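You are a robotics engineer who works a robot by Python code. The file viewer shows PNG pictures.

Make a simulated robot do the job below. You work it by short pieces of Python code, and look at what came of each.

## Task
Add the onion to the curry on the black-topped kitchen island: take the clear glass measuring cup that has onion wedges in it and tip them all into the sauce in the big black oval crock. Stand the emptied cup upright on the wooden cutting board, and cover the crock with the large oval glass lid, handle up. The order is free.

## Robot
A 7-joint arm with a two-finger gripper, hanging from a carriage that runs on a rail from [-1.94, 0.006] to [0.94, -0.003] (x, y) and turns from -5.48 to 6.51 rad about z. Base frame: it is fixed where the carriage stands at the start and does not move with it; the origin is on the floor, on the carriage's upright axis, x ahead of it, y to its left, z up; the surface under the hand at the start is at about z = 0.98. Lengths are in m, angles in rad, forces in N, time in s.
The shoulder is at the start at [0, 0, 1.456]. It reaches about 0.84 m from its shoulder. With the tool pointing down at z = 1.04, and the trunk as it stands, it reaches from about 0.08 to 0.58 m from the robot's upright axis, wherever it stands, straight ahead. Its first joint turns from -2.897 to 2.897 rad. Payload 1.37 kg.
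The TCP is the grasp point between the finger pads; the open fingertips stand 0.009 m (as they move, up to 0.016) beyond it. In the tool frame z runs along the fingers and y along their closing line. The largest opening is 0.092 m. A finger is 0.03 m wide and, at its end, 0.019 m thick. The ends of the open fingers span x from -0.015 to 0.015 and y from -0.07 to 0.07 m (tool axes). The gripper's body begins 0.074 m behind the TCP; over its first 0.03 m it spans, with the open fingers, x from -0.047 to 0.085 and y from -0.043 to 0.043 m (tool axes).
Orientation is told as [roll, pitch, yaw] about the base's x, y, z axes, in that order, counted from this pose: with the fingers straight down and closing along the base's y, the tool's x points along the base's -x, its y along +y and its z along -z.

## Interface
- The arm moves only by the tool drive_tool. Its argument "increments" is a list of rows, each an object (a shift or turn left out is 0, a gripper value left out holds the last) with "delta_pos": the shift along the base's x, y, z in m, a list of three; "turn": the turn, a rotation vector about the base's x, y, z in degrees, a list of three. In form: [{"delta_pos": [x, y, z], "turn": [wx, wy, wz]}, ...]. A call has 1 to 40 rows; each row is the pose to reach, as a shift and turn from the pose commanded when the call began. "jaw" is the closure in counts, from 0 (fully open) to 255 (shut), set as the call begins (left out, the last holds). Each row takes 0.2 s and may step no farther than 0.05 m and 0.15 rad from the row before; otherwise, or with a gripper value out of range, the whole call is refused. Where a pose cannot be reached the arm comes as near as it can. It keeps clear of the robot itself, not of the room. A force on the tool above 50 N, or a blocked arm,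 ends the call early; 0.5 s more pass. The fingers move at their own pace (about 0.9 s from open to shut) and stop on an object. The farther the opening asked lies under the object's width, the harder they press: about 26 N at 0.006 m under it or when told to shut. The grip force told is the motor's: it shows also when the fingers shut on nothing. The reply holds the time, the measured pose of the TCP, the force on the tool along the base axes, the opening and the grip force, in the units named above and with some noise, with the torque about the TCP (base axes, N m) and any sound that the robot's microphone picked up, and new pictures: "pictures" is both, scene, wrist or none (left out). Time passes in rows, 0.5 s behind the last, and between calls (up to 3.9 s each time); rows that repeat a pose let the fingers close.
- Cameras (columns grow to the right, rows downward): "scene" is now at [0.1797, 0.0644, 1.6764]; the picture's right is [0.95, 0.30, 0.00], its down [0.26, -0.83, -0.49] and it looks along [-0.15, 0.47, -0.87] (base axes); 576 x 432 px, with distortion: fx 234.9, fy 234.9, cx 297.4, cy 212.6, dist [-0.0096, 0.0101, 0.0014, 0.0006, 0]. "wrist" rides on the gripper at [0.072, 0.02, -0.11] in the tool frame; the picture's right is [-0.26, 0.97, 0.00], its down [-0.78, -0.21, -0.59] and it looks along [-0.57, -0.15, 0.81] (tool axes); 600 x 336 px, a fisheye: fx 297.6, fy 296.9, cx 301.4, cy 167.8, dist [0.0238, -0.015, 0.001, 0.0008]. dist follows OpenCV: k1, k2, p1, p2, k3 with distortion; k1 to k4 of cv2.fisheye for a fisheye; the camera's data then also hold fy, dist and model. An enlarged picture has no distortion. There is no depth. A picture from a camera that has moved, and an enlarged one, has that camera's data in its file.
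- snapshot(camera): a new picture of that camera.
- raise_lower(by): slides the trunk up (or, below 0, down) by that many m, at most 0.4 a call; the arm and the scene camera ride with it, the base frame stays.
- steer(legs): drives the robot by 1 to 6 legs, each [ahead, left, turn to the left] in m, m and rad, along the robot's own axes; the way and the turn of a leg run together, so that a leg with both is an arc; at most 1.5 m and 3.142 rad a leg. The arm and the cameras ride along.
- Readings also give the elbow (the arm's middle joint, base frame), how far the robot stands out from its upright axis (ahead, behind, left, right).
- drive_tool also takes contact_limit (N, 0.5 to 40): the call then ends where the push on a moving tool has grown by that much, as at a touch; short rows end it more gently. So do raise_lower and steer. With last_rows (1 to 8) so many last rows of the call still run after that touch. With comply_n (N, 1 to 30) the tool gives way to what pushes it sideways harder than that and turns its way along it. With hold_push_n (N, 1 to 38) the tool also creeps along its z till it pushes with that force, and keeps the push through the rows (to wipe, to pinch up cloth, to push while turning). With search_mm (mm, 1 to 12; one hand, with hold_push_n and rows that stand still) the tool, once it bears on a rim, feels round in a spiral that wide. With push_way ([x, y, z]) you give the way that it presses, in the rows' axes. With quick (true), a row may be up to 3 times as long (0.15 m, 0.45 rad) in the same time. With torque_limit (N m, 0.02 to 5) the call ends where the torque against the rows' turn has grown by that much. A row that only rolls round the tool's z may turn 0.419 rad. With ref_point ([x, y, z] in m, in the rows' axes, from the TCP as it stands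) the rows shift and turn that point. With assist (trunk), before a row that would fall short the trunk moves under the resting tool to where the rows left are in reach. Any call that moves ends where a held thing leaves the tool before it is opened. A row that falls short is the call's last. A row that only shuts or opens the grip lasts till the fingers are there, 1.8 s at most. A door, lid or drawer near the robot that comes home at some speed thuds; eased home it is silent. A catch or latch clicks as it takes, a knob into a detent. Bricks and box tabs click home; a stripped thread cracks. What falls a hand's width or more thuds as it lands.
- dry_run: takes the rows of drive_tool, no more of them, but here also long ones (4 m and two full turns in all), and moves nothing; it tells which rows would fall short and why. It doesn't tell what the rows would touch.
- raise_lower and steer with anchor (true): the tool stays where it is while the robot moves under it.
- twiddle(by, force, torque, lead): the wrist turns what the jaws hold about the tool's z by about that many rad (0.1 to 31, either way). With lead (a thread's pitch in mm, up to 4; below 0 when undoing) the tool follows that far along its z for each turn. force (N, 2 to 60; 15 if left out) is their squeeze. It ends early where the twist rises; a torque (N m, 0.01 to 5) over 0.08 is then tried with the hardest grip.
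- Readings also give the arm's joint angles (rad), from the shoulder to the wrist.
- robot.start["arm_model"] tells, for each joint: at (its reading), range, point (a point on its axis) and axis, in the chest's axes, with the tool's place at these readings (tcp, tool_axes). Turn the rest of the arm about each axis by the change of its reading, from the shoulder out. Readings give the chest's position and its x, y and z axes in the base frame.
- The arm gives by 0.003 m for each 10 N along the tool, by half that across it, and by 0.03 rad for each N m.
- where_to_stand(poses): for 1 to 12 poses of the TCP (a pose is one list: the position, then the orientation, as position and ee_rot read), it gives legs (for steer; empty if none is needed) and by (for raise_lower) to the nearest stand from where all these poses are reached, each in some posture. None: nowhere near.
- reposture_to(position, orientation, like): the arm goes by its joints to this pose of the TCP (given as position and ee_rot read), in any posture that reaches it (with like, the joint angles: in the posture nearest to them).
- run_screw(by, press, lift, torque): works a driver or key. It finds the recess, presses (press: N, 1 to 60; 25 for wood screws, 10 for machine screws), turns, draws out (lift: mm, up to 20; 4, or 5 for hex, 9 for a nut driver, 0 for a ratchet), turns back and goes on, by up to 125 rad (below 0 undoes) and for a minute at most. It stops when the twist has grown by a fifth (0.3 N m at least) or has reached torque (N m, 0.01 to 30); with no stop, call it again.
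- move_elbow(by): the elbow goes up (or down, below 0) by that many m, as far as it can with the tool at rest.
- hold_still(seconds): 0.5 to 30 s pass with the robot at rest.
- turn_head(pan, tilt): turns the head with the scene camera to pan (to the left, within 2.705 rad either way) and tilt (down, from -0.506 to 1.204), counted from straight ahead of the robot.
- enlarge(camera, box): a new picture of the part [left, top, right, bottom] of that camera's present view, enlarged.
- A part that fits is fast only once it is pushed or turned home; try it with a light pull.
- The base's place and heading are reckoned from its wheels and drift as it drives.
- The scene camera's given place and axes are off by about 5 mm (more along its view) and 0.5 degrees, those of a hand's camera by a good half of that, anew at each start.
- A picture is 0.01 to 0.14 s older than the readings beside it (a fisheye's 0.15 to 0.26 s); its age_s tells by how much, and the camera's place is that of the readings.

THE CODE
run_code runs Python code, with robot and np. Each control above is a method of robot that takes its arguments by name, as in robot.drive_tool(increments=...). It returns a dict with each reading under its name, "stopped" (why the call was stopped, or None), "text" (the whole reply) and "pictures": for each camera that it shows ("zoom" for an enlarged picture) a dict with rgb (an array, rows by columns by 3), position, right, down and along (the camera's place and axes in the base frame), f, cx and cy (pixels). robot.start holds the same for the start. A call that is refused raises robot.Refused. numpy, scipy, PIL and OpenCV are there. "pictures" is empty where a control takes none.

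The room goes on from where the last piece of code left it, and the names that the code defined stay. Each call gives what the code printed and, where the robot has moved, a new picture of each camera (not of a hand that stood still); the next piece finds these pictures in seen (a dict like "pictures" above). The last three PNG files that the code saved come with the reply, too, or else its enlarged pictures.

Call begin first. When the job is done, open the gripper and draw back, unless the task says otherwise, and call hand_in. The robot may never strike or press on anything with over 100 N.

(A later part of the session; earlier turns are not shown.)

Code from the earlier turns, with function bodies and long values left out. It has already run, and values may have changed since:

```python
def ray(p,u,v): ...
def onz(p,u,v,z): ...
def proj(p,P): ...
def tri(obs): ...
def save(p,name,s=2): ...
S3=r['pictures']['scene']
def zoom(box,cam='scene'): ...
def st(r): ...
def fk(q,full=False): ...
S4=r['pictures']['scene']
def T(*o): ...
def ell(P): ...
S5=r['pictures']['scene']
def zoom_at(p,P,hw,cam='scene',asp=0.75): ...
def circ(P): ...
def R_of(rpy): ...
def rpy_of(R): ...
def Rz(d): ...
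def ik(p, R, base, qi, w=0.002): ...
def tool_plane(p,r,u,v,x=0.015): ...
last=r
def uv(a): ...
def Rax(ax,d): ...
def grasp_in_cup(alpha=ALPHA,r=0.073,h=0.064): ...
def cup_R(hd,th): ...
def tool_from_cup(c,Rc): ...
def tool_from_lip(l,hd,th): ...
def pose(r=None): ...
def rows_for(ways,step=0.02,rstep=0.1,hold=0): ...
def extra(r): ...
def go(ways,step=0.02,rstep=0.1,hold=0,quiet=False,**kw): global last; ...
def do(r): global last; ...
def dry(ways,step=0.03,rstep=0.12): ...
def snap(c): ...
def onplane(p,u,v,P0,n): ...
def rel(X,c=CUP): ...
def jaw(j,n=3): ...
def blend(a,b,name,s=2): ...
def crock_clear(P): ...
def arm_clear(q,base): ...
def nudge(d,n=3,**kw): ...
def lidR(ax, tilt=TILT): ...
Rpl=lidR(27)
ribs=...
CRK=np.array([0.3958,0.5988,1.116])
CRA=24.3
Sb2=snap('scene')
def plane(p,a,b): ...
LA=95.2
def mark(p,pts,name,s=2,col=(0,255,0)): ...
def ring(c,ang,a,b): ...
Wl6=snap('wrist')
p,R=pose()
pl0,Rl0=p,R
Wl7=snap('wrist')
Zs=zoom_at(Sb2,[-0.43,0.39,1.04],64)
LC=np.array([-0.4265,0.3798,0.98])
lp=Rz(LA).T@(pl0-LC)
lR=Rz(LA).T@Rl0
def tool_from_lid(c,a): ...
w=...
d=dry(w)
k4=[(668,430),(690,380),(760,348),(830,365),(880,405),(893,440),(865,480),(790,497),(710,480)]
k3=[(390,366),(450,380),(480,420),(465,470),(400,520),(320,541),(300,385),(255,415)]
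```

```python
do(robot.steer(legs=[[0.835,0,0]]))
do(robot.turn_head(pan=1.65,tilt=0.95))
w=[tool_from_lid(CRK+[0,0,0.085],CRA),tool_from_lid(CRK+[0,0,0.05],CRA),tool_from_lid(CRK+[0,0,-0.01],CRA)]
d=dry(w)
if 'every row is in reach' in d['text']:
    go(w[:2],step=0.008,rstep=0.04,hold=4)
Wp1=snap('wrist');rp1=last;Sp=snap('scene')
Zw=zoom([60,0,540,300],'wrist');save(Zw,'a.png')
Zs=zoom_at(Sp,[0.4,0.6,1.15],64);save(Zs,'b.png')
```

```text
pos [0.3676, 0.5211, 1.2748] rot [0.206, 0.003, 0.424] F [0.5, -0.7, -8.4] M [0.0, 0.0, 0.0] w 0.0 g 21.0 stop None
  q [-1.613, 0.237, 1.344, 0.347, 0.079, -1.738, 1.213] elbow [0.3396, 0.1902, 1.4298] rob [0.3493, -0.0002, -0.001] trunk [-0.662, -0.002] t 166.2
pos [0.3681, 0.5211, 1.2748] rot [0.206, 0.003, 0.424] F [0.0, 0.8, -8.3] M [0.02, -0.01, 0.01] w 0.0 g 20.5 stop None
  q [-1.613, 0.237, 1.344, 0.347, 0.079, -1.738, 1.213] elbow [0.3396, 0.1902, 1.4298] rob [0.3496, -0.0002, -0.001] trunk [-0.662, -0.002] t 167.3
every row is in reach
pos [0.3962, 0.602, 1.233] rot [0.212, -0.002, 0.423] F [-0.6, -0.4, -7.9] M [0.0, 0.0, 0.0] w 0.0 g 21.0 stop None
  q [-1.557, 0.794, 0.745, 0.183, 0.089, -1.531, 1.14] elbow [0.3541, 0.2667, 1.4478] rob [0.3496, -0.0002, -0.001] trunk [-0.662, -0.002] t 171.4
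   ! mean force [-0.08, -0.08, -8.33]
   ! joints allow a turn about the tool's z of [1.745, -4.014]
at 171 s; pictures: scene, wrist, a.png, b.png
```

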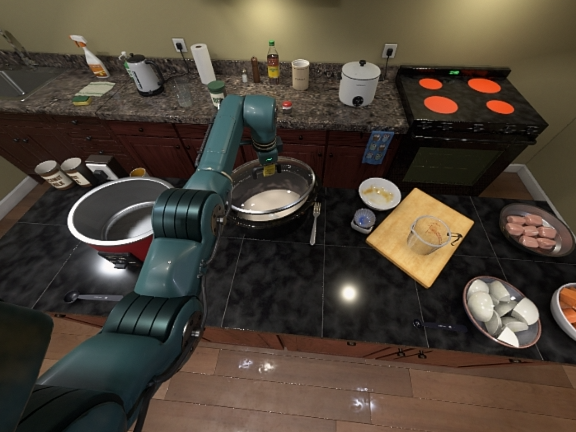

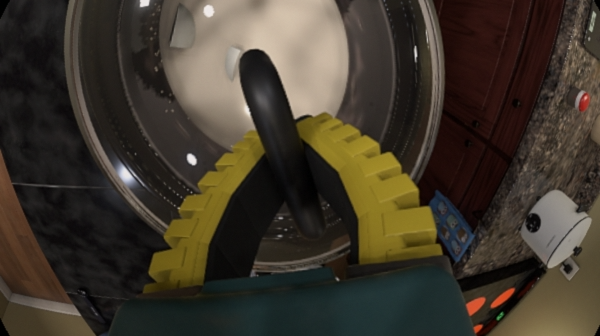

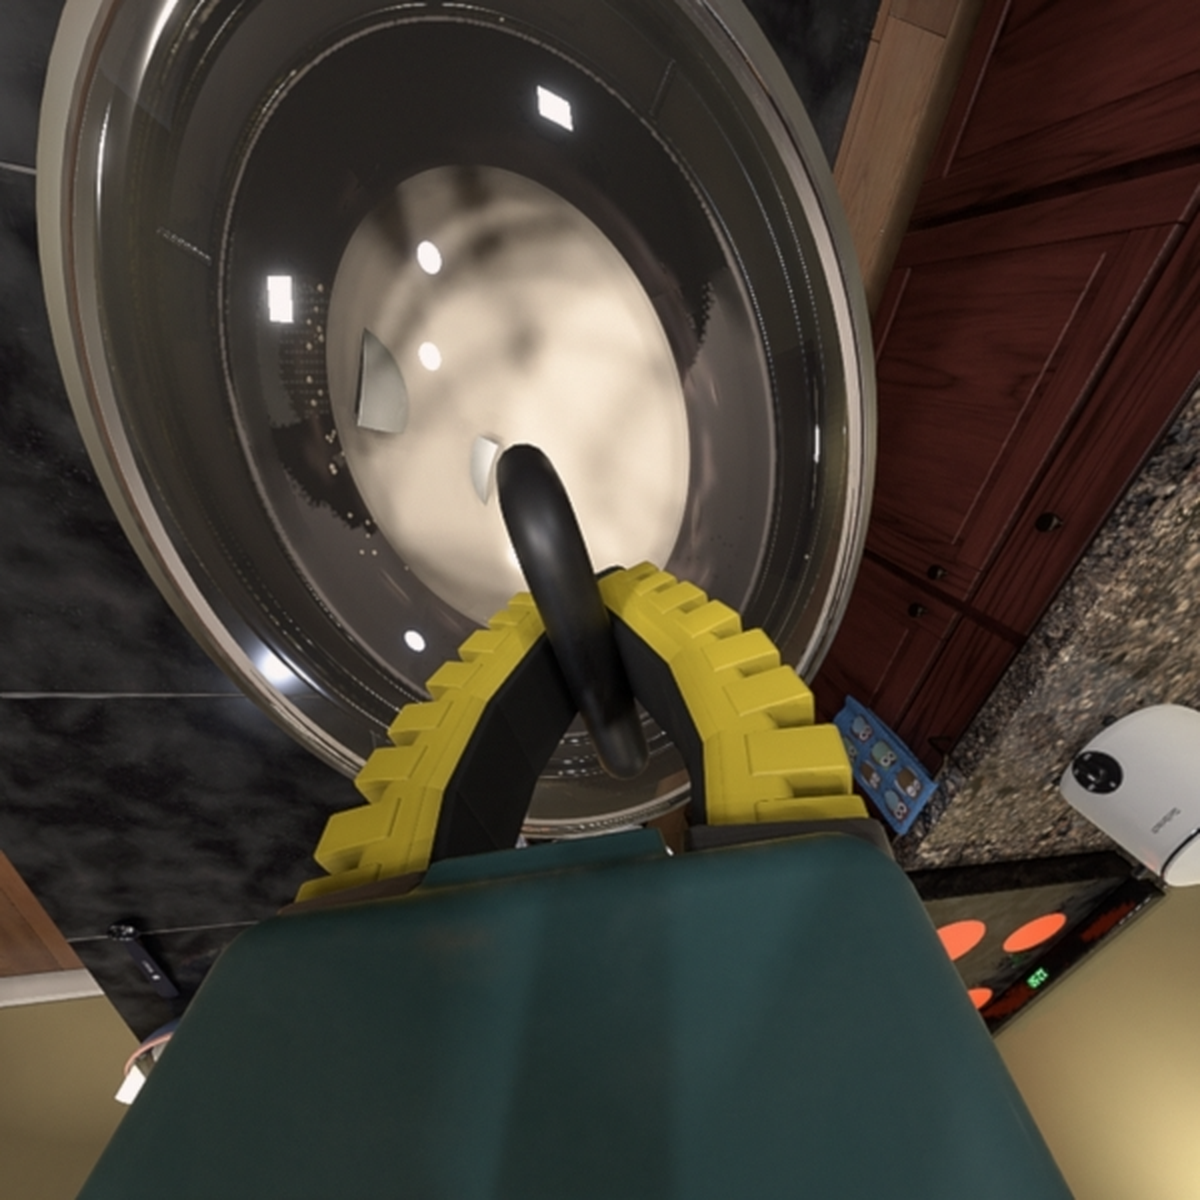

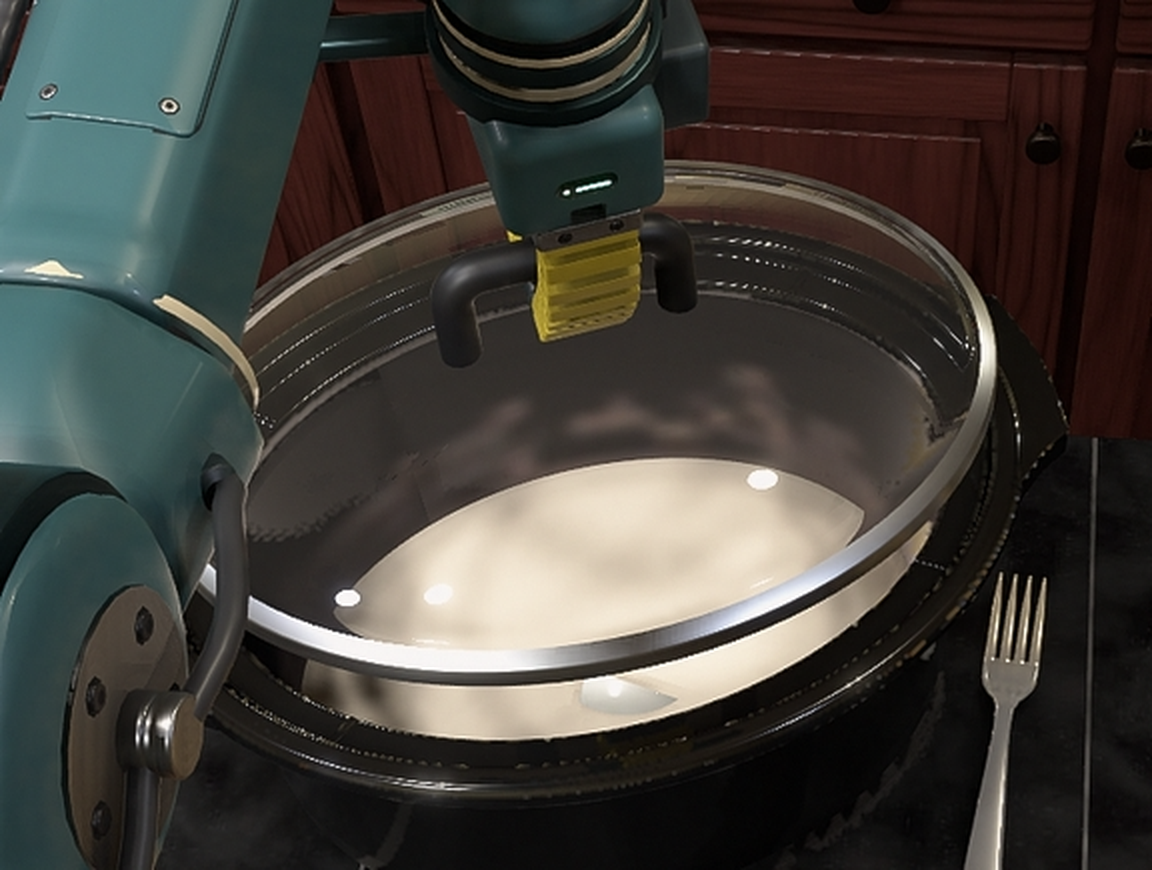

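```python
pz=pose()[0][2]-lp[2]
lw=[(52,20),(37,150),(42,290),(75,430),(130,550),(210,665),(300,745),(350,778),(540,836),(620,832),(815,680),(855,580),(877,440),(866,290),(830,160),(775,45)]
print('lid bottom z',pz)
for dz in (0.003,0.005,0.008): print('lid',dz,ell([onz(Zw,u/2,v/2,pz+dz) for u,v in lw]))
print('A now',onz(Zw,186/2,246/2,1.116),'before',[onz(p,u/2,v/2,1.116) for p,u,v in ribs['A']])
print('B now',onz(Zw,663/2,88/2,1.116),'before',[onz(p,u/2,v/2,1.116) for p,u,v in ribs['B']])
iw=[(440,13),(350,35),(280,95),(232,200),(221,310),(236,440),(290,570),(350,655),(410,700),(750,615),(775,480),(768,350),(730,230),(660,125),(560,42)]
print('inner',ell([onz(Zw,u/2,v/2,1.115) for u,v in iw]))
# reference: lid rim in the picture at the grasp, same method
g6=[(134,130),(145,215),(175,295),(215,360),(300,448),(520,544),(600,542),(845,355),(878,270),(891,170),(885,70),(868,10),(147,15)]
print('at grasp',ell([onz(Wl6,u/2-0.25,v/2-0.25,0.985) for u,v in g6]))
```

```text
lid bottom z 1.1692
lid 0.003 [  0.4      0.5969   0.1271   0.1619 114.5315]
lid 0.005 [  0.3992   0.5966   0.1256   0.16   114.5315]
lid 0.008 [  0.3981   0.5961   0.1234   0.1572 114.5315]
A now [0.3234 0.4765 1.116 ] before [array([0.3238, 0.4772, 1.116 ]), array([0.3249, 0.477 , 1.116 ]), array([0.3235, 0.4772, 1.116 ])]
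B now [0.256 0.625 1.116] before [array([0.2573, 0.6244, 1.116 ]), array([0.2573, 0.6234, 1.116 ]), array([0.2569, 0.6243, 1.116 ])]
inner [  0.4003   0.5993   0.1154   0.1524 111.1979]
at grasp [-0.4262  0.382   0.1252  0.1572  5.6275]
at 171 s; pictures: none, as the robot has not moved
```

```python
p,R=pose()
tgt=p+np.array([-0.003,0.002,0]); tgt[2]=CRK[2]+lp[2]+0.022
Rt=tool_from_lid(CRK,CRA)[1]
go([(tgt,Rt)],step=0.004,hold=4)
Zw2=zoom([60,0,540,300],'wrist');save(Zw2,'a.png')
Zs=zoom_at(Sp,[0.4,0.6,1.14],64);save(Zs,'b.png')
pz=pose()[0][2]-lp[2]
print(pz,'lid',ell([onz(Zw2,u/2,v/2,pz+0.005) for u,v in lw]))
```

```text
pos [0.3921, 0.605, 1.2014] rot [0.207, 0.003, 0.423] F [0.0, -0.2, -7.6] M [0.02, 0.03, 0.03] w 0.0 g 20.1 stop None
  q [-1.566, 0.812, 0.684, 0.192, 0.087, -1.497, 1.145] elbow [0.3482, 0.2688, 1.426] rob [0.3496, -0.0002, -0.001] trunk [-0.645, 0.015] t 174.7
   ! mean force [0.02, -0.03, -7.97]
   ! joints allow a turn about the tool's z of [1.745, -4.014]
1.1376 lid [  0.3917   0.5976   0.1248   0.1586 114.3354]
at 175 s; pictures: scene, wrist, a.png, b.png
```

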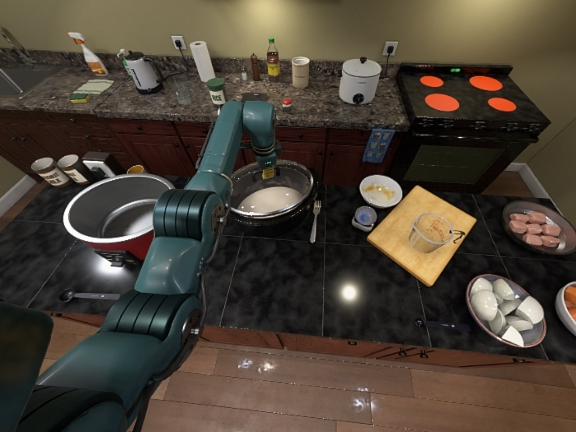

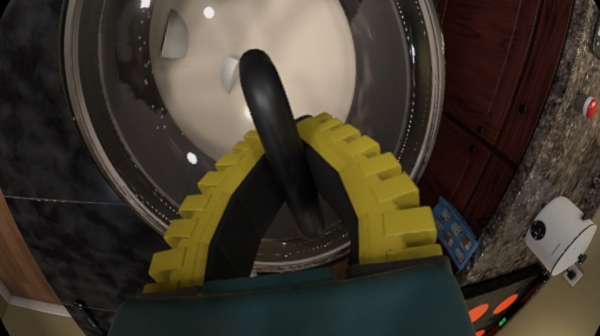

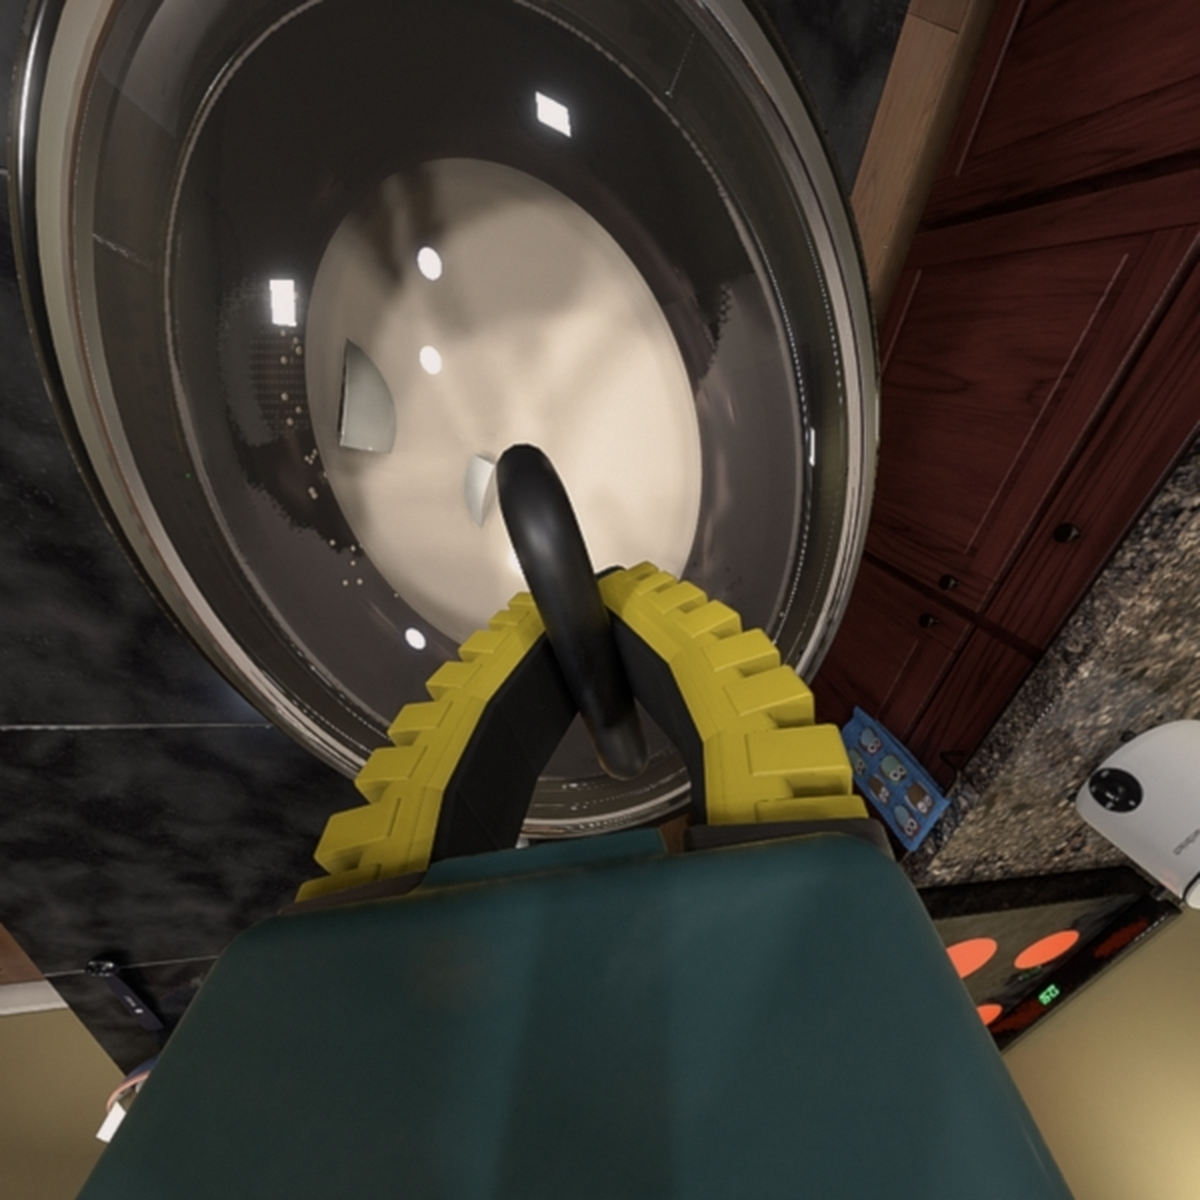

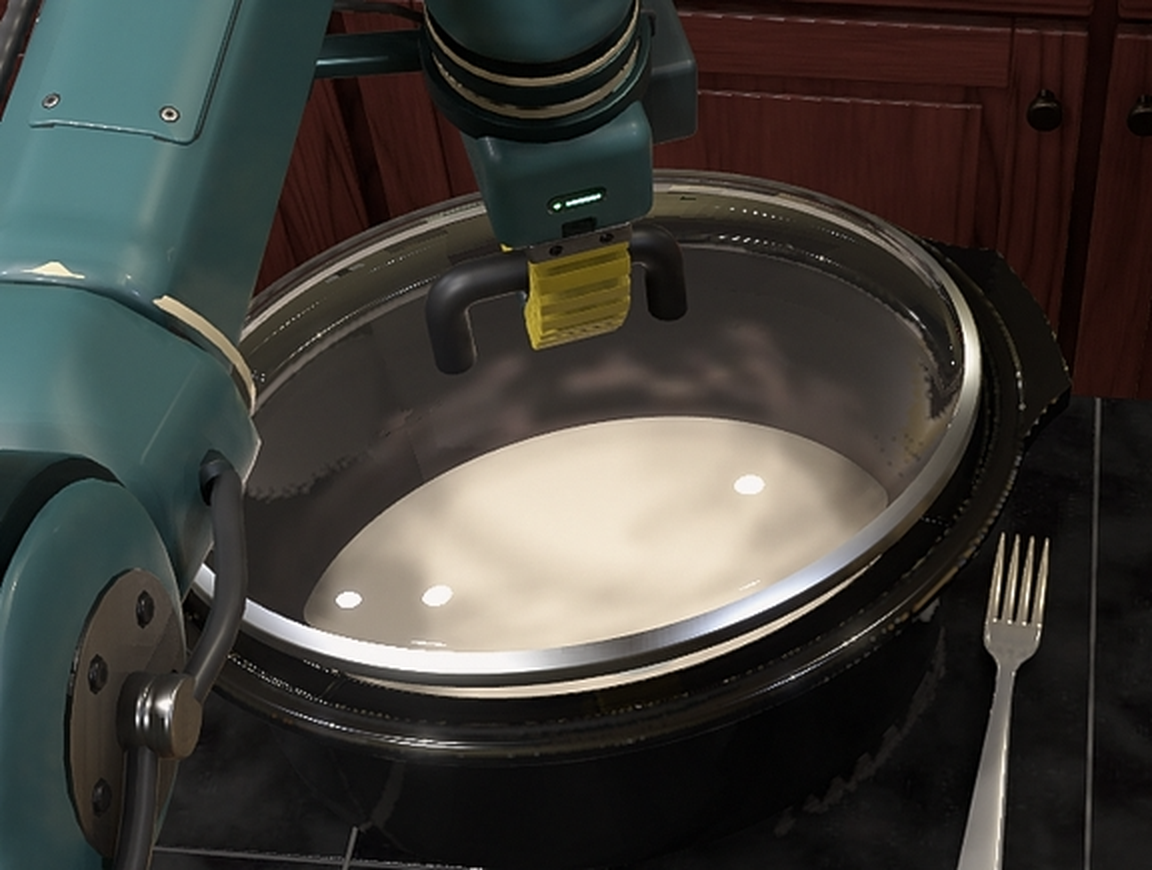

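```python
A=onz(Zw2,118/2,250/2,1.116);B=onz(Zw2,681/2,64/2,1.116)
off=((A-[0.3238,0.4772,1.116])+(B-[0.2572,0.6241,1.116]))/2
print(A,B,off)
for dz in (0.004,0.005,0.006): 
    e=ell([onz(Zw2,u/2,v/2,pz+dz) for u,v in lw]);print(e,'lid-crock',e[:2]-(CRK+off)[:2])
print(Zw2['position'],pose()[0]+pose()[1]@[0.072,0.02,-0.11])
```

```text
[0.3216 0.4747 1.116 ] [0.2547 0.6228 1.116 ] [-0.0024 -0.0019  0.    ]
[  0.392    0.5978   0.1255   0.1596 114.3354] lid-crock [-0.0014  0.0009]
[  0.3917   0.5976   0.1248   0.1586 114.3354] lid-crock [-0.0017  0.0007]
[  0.3913   0.5975   0.124    0.1577 114.3354] lid-crock [-0.0021  0.0006]
[0.3264 0.5723 1.3121] [0.328  0.5728 1.3134]
at 175 s; pictures: none, as the robot has not moved
```

```python
rows=[{'delta_pos':[0.0012,-0.0005,-0.0012*i]} for i in range(1,26)]
do(robot.drive_tool(increments=rows,contact_limit=5))
do(robot.hold_still(seconds=0.8))
Zw3=zoom([60,0,540,300],'wrist');save(Zw3,'a.png')
Zs=zoom_at(snap('scene'),[0.4,0.6,1.13],64);save(Zs,'b.png')
```

```text
pos [0.3927, 0.6052, 1.1821] rot [0.207, 0.003, 0.423] F [0.6, 0.8, -7.9] M [0.04, 0.02, 0.0] w 0.0 g 19.9 stop stopped in row 20: the force on the tool changed by as much as was asked; the commanded pose now lies on the row's line, as far along as the tool got
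  q [-1.564, 0.808, 0.646, 0.194, 0.089, -1.459, 1.14] elbow [0.352, 0.2711, 1.4198] rob [0.3496, -0.0002, -0.001] trunk [-0.629, 0.031] t 179.1
   ! joints allow a turn about the tool's z of [1.745, -4.014]
   ! stopped in row 20 the force on the tool changed by as much as was asked; the commanded pose now lies on the row's line, as far along as the tool got
pos [0.3927, 0.6052, 1.1822] rot [0.207, 0.003, 0.423] F [-0.8, 0.6, -7.0] M [0.03, 0.0, -0.03] w 0.0 g 20.5 stop None
  q [-1.564, 0.808, 0.646, 0.194, 0.089, -1.459, 1.14] elbow [0.352, 0.2711, 1.4198] rob [0.3496, -0.0002, -0.001] trunk [-0.629, 0.031] t 179.9
   ! mean force [0.09, -0.18, -7.59]
at 180 s; pictures: scene, wrist, a.png, b.png
```

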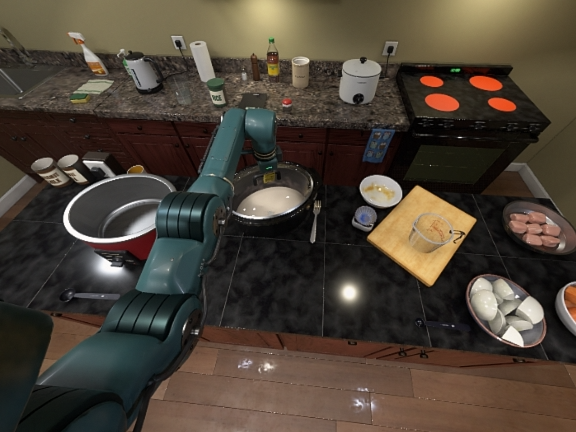

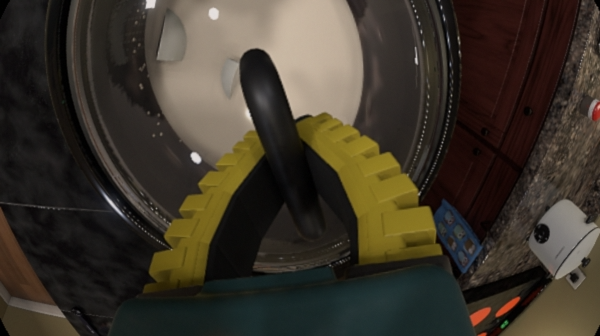

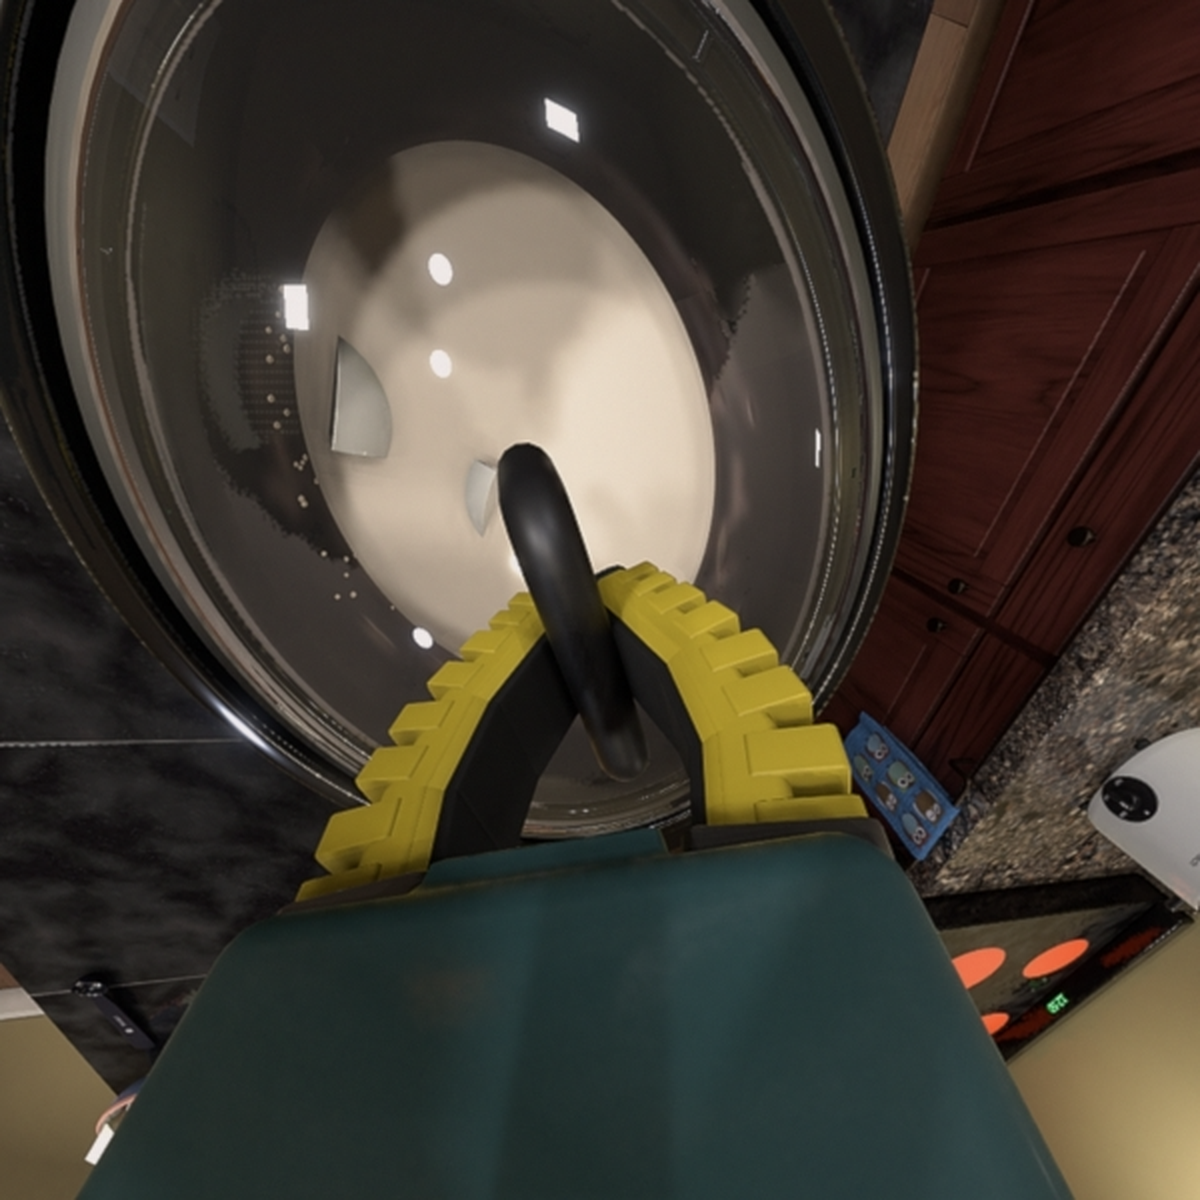

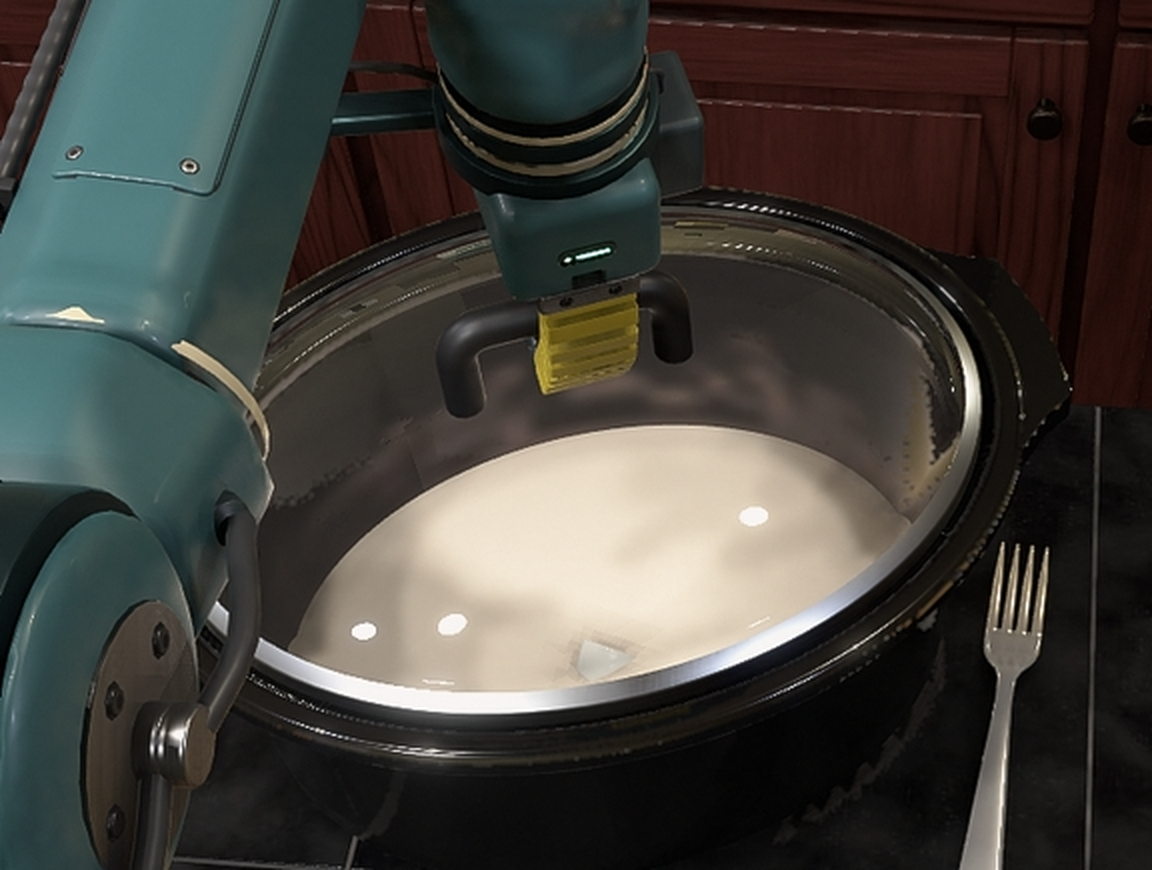

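```python
for i in range(6):
    r=nudge([0,0,-0.001],4)
    if r['mean force'][2]>-1.5: break
Zw4=zoom([60,0,540,300],'wrist');save(Zw4,'a.png')
```

```text
pos [0.3927, 0.605, 1.1821] rot [0.209, 0.003, 0.423] F [-0.3, -0.1, -6.1] M [0.02, -0.01, -0.02] w 0.0 g 20.6 stop None
  q [-1.564, 0.803, 0.651, 0.195, 0.089, -1.459, 1.141] elbow [0.3494, 0.2709, 1.4176] rob [0.3496, -0.0002, -0.001] trunk [-0.629, 0.031] t 180.8
   ! mean force [0.37, 0.47, -6.63]
   ! joints allow a turn about the tool's z of [1.745, -4.014]
pos [0.3926, 0.605, 1.182] rot [0.209, 0.003, 0.423] F [0.1, -0.9, -3.2] M [0.02, -0.04, 0.01] w 0.0 g 20.6 stop None
  q [-1.564, 0.801, 0.651, 0.195, 0.089, -1.459, 1.14] elbow [0.3494, 0.2709, 1.4176] rob [0.3496, -0.0002, -0.001] trunk [-0.629, 0.031] t 181.7
   ! mean force [0.21, -0.22, -3.59]
   ! joints allow a turn about the tool's z of [1.745, -4.014]
pos [0.3923, 0.605, 1.1816] rot [0.209, 0.003, 0.423] F [2.9, 1.9, -1.5] M [-0.01, 0.01, -0.03] w 0.0 g 20.9 stop None
  q [-1.566, 0.801, 0.651, 0.195, 0.089, -1.459, 1.141] elbow [0.3494, 0.2709, 1.4176] rob [0.3496, -0.0002, -0.001] trunk [-0.629, 0.031] t 182.6
   ! mean force [1.81, -0.15, -1.67]
   ! joints allow a turn about the tool's z of [1.745, -4.014]
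pos [0.3902, 0.6052, 1.1825] rot [0.209, 0.003, 0.423] F [-0.1, 0.6, -0.6] M [0.02, 0.02, 0.0] w 0.0 g 19.9 stop None
  q [-1.566, 0.799, 0.651, 0.197, 0.089, -1.459, 1.141] elbow [0.3494, 0.2709, 1.4176] rob [0.3496, -0.0002, -0.001] trunk [-0.629, 0.031] t 183.5
   ! mean force [0.45, -0.56, -0.18]
   ! joints allow a turn about the tool's z of [1.745, -4.014]
at 184 s; pictures: scene, wrist, a.png
```

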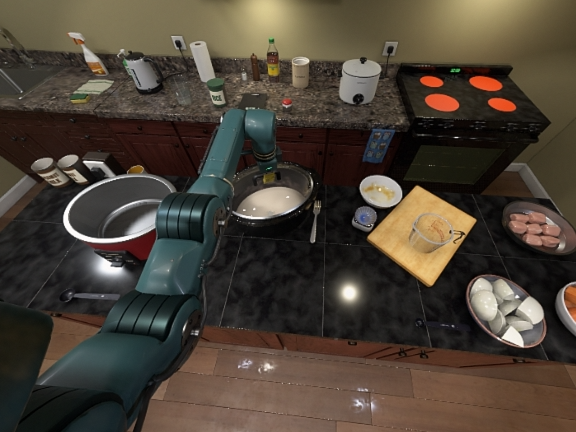

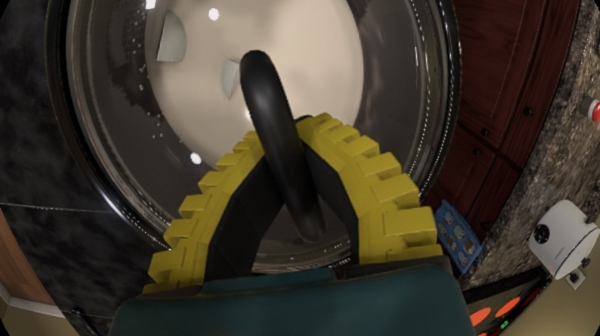

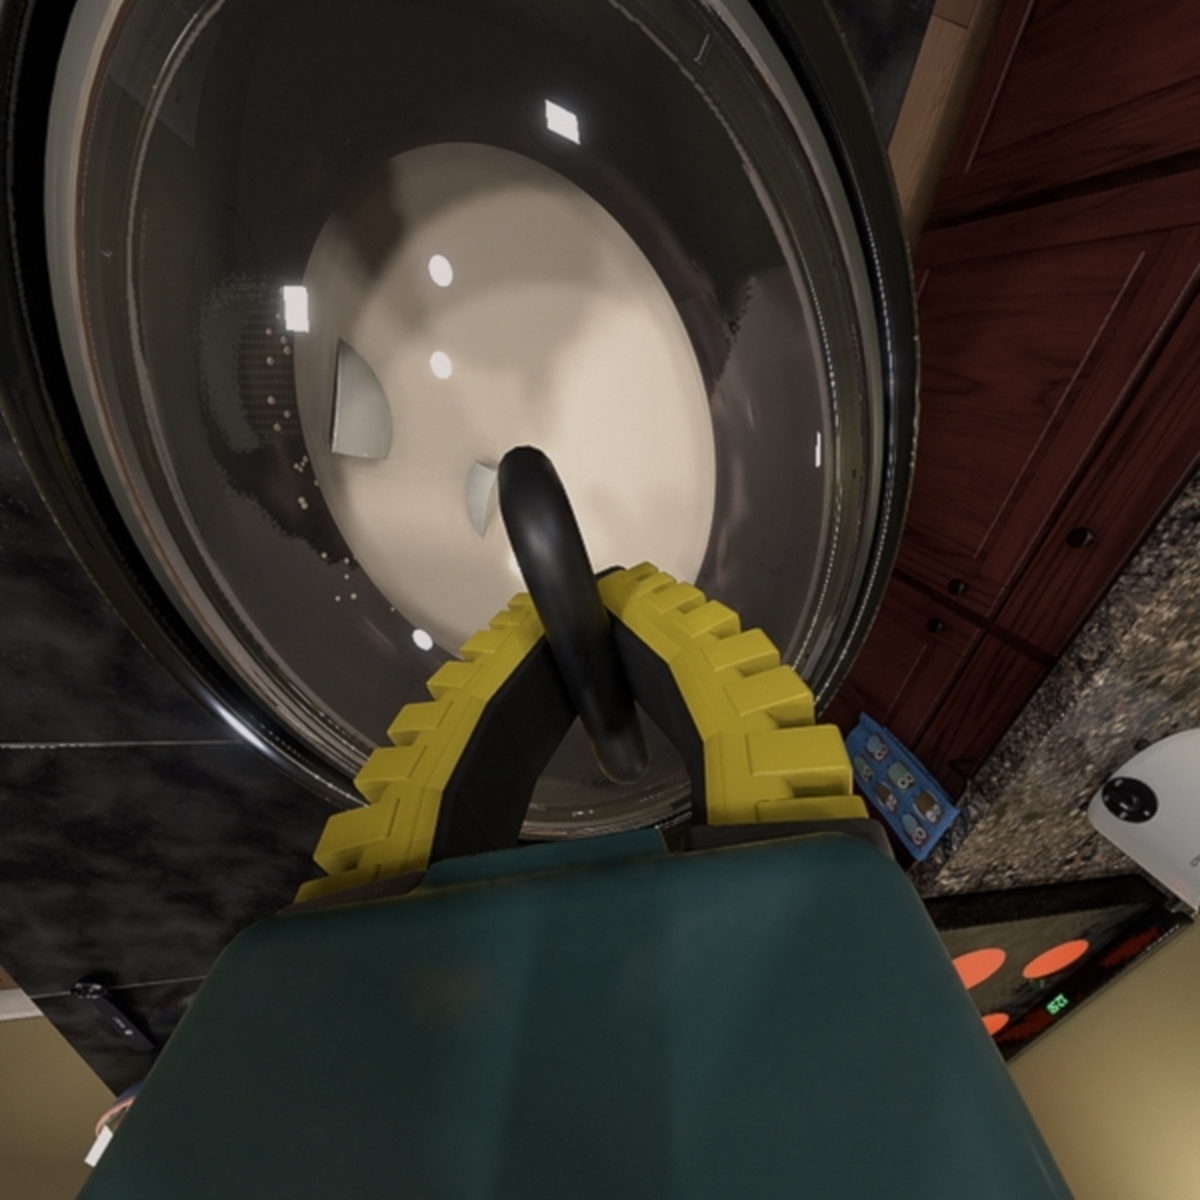

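```python
for j in (215,185,160): jaw(j,4)
p,R=pose()
go([(p-0.045*R[:,2],R)],step=0.005,contact_limit=4)
if last['stopped'] is None:
    go([([0.36,0.57,1.28],Rpl),([0.31,0.55,1.31],Rpl)],step=0.02,hold=3,jaw=0)
    Zf=zoom([130,0,470,260],'wrist');save(Zf,'a.png')
```

```text
pos [0.3913, 0.6037, 1.1823] rot [0.207, 0.003, 0.423] F [-0.1, 0.1, -0.4] M [0.01, -0.03, -0.06] w 0.0153 g 3.3 stop None
  q [-1.566, 0.792, 0.66, 0.199, 0.089, -1.463, 1.141] elbow [0.3525, 0.2671, 1.4147] rob [0.3496, -0.0002, -0.001] trunk [-0.629, 0.031] t 186.1
   ! mean force [-0.1, 0.15, -0.56]
   ! joints allow a turn about the tool's z of [1.745, -4.014]
pos [0.3913, 0.6037, 1.1823] rot [0.207, 0.003, 0.423] F [-0.8, 0.3, 0.0] M [0.0, -0.01, 0.01] w 0.0265 g 3.0 stop None
  q [-1.566, 0.792, 0.661, 0.199, 0.089, -1.463, 1.141] elbow [0.3525, 0.2671, 1.4147] rob [0.3496, -0.0002, -0.001] trunk [-0.629, 0.031] t 187.1
   ! mean force [-0.11, 0.03, 0.2]
   ! joints allow a turn about the tool's z of [1.745, -4.014]
pos [0.3913, 0.604, 1.1828] rot [0.207, 0.003, 0.423] F [-0.5, 1.3, 1.2] M [0.02, -0.01, -0.01] w 0.035 g 1.8 stop None
  q [-1.566, 0.792, 0.66, 0.199, 0.087, -1.464, 1.141] elbow [0.3525, 0.2671, 1.4147] rob [0.3496, -0.0002, -0.001] trunk [-0.629, 0.031] t 188.2
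   ! mean force [-0.44, 0.17, 0.99]
   ! joints allow a turn about the tool's z of [1.745, -4.014]
pos [0.3964, 0.5962, 1.2238] rot [0.207, 0.003, 0.423] F [-0.1, 0.1, -0.3] M [0.01, -0.01, -0.02] w 0.0355 g 2.5 stop None
  q [-1.559, 0.75, 0.789, 0.222, 0.089, -1.573, 1.145] elbow [0.3546, 0.2645, 1.4273] rob [0.3496, -0.0002, -0.001] trunk [-0.629, 0.031] t 190.6
   ! joints allow a turn about the tool's z of [1.745, -4.014]
pos [0.31, 0.5503, 1.3073] rot [0.21, -0.003, 0.474] F [0.5, -0.6, -0.8] M [-0.01, 0.02, -0.02] w 0.0916 g 0.2 stop None
  q [-1.723, 0.529, 1.168, 0.342, 0.066, -1.838, 1.274] elbow [0.3125, 0.226, 1.4298] rob [0.3496, -0.0002, -0.001] trunk [-0.629, 0.031] t 192.8
   ! mean force [0.02, -0.33, 0.15]
   ! joints allow a turn about the tool's z of [1.745, -4.189]
at 193 s; pictures: scene, wrist, a.png
```

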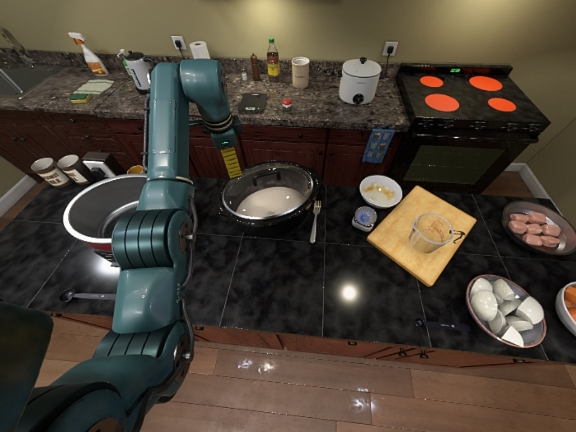

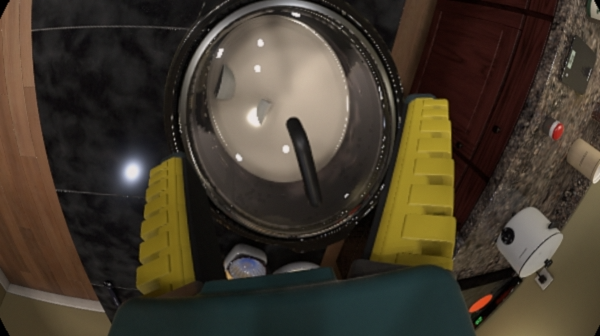

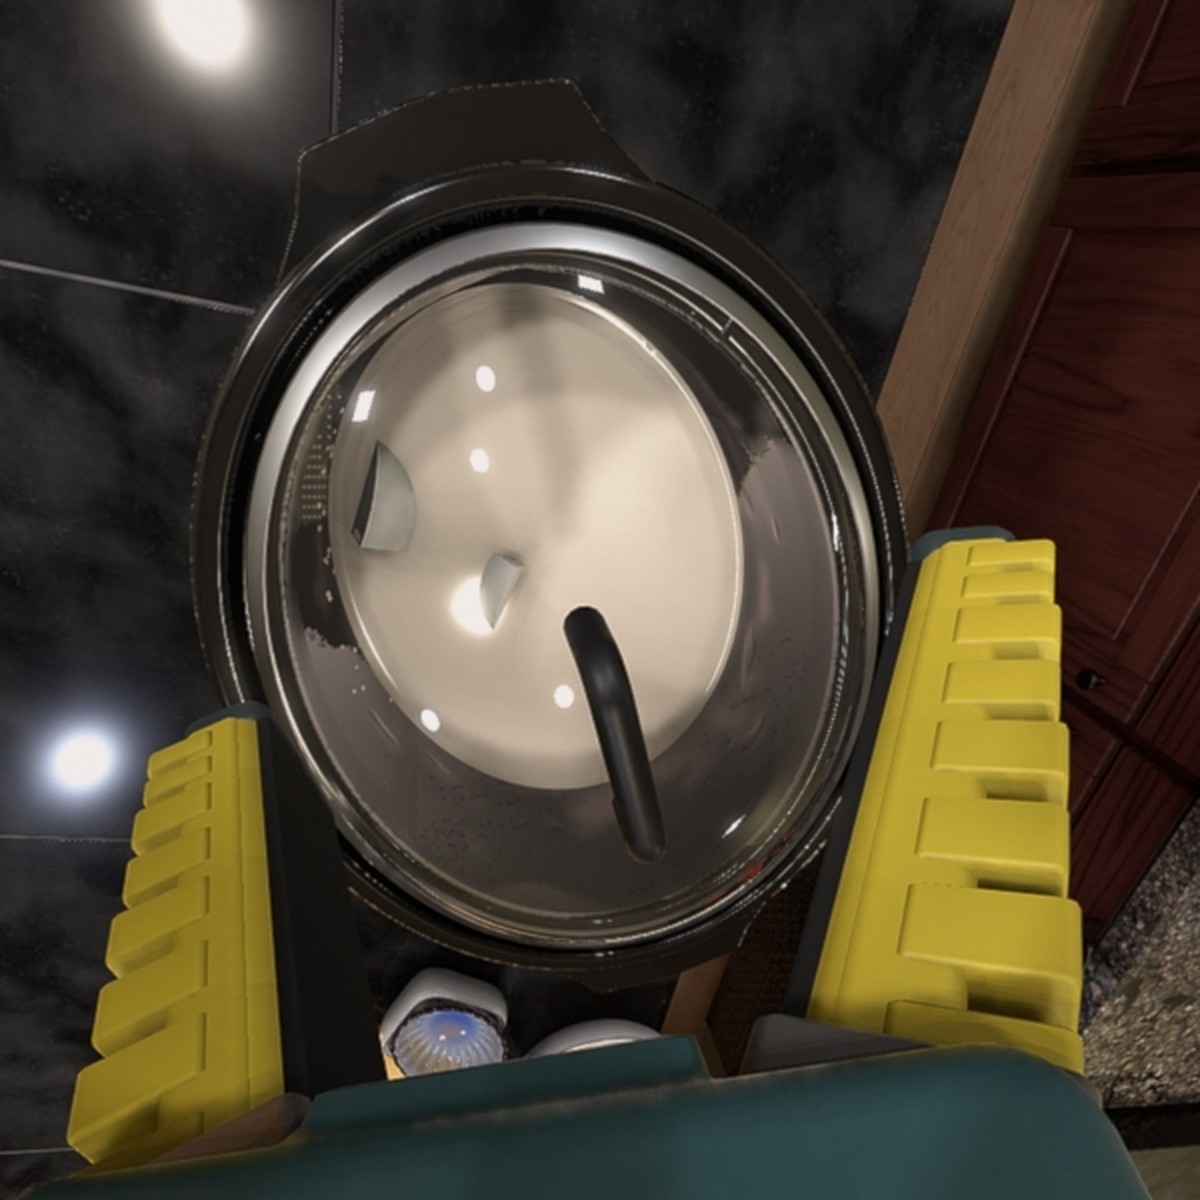

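```python
go([([0.29,0.40,1.25],Rpl)],step=0.02,hold=1)
do(robot.steer(legs=[[-0.186,0,0.022]]))
do(robot.turn_head(pan=1.57,tilt=1.1))
Sf=snap('scene')
save({'rgb':np.vstack([S5['rgb'][100:320],Sf['rgb'][100:320]])},'a.png')
save(zoom_at(Sf,[0.4,0.6,1.12],64),'b.png');save(zoom_at(Sf,[0.95,0.53,1.03],64),'c.png')
```

```text
pos [0.2899, 0.4016, 1.2519] rot [0.214, -0.003, 0.474] F [-0.4, 0.2, 0.5] M [0.01, 0.03, -0.01] w 0.0916 g 0.1 stop None
  q [-1.841, -0.457, 1.676, 0.901, 0.042, -1.909, 1.388] elbow [0.3241, 0.0835, 1.3509] rob [0.3496, -0.0002, -0.001] trunk [-0.629, 0.031] t 195.1
   ! joints allow a turn about the tool's z of [1.571, -4.363]
pos [0.0897, 0.4003, 1.2514] rot [0.211, -0.002, 0.497] F [-0.1, -0.3, 0.1] M [-0.01, 0.0, -0.02] w 0.0916 g 0.0 stop None
  q [-1.841, -0.454, 1.674, 0.897, 0.042, -1.913, 1.388] elbow [0.1309, 0.0869, 1.3487] rob [0.1589, -0.0, 0.025] trunk [-0.629, 0.031] t 196.8
pos [0.0893, 0.4007, 1.2499] rot [0.211, -0.002, 0.497] F [0.2, -0.9, -0.5] M [0.06, -0.03, 0.01] w 0.0916 g 0.1 stop None
  q [-1.841, -0.454, 1.674, 0.897, 0.042, -1.913, 1.388] elbow [0.1304, 0.0872, 1.347] rob [0.1592, -0.0033, 0.028] trunk [-0.629, 0.031] t 197.9
at 198 s; pictures: scene, wrist, a.png, b.png, c.png
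```

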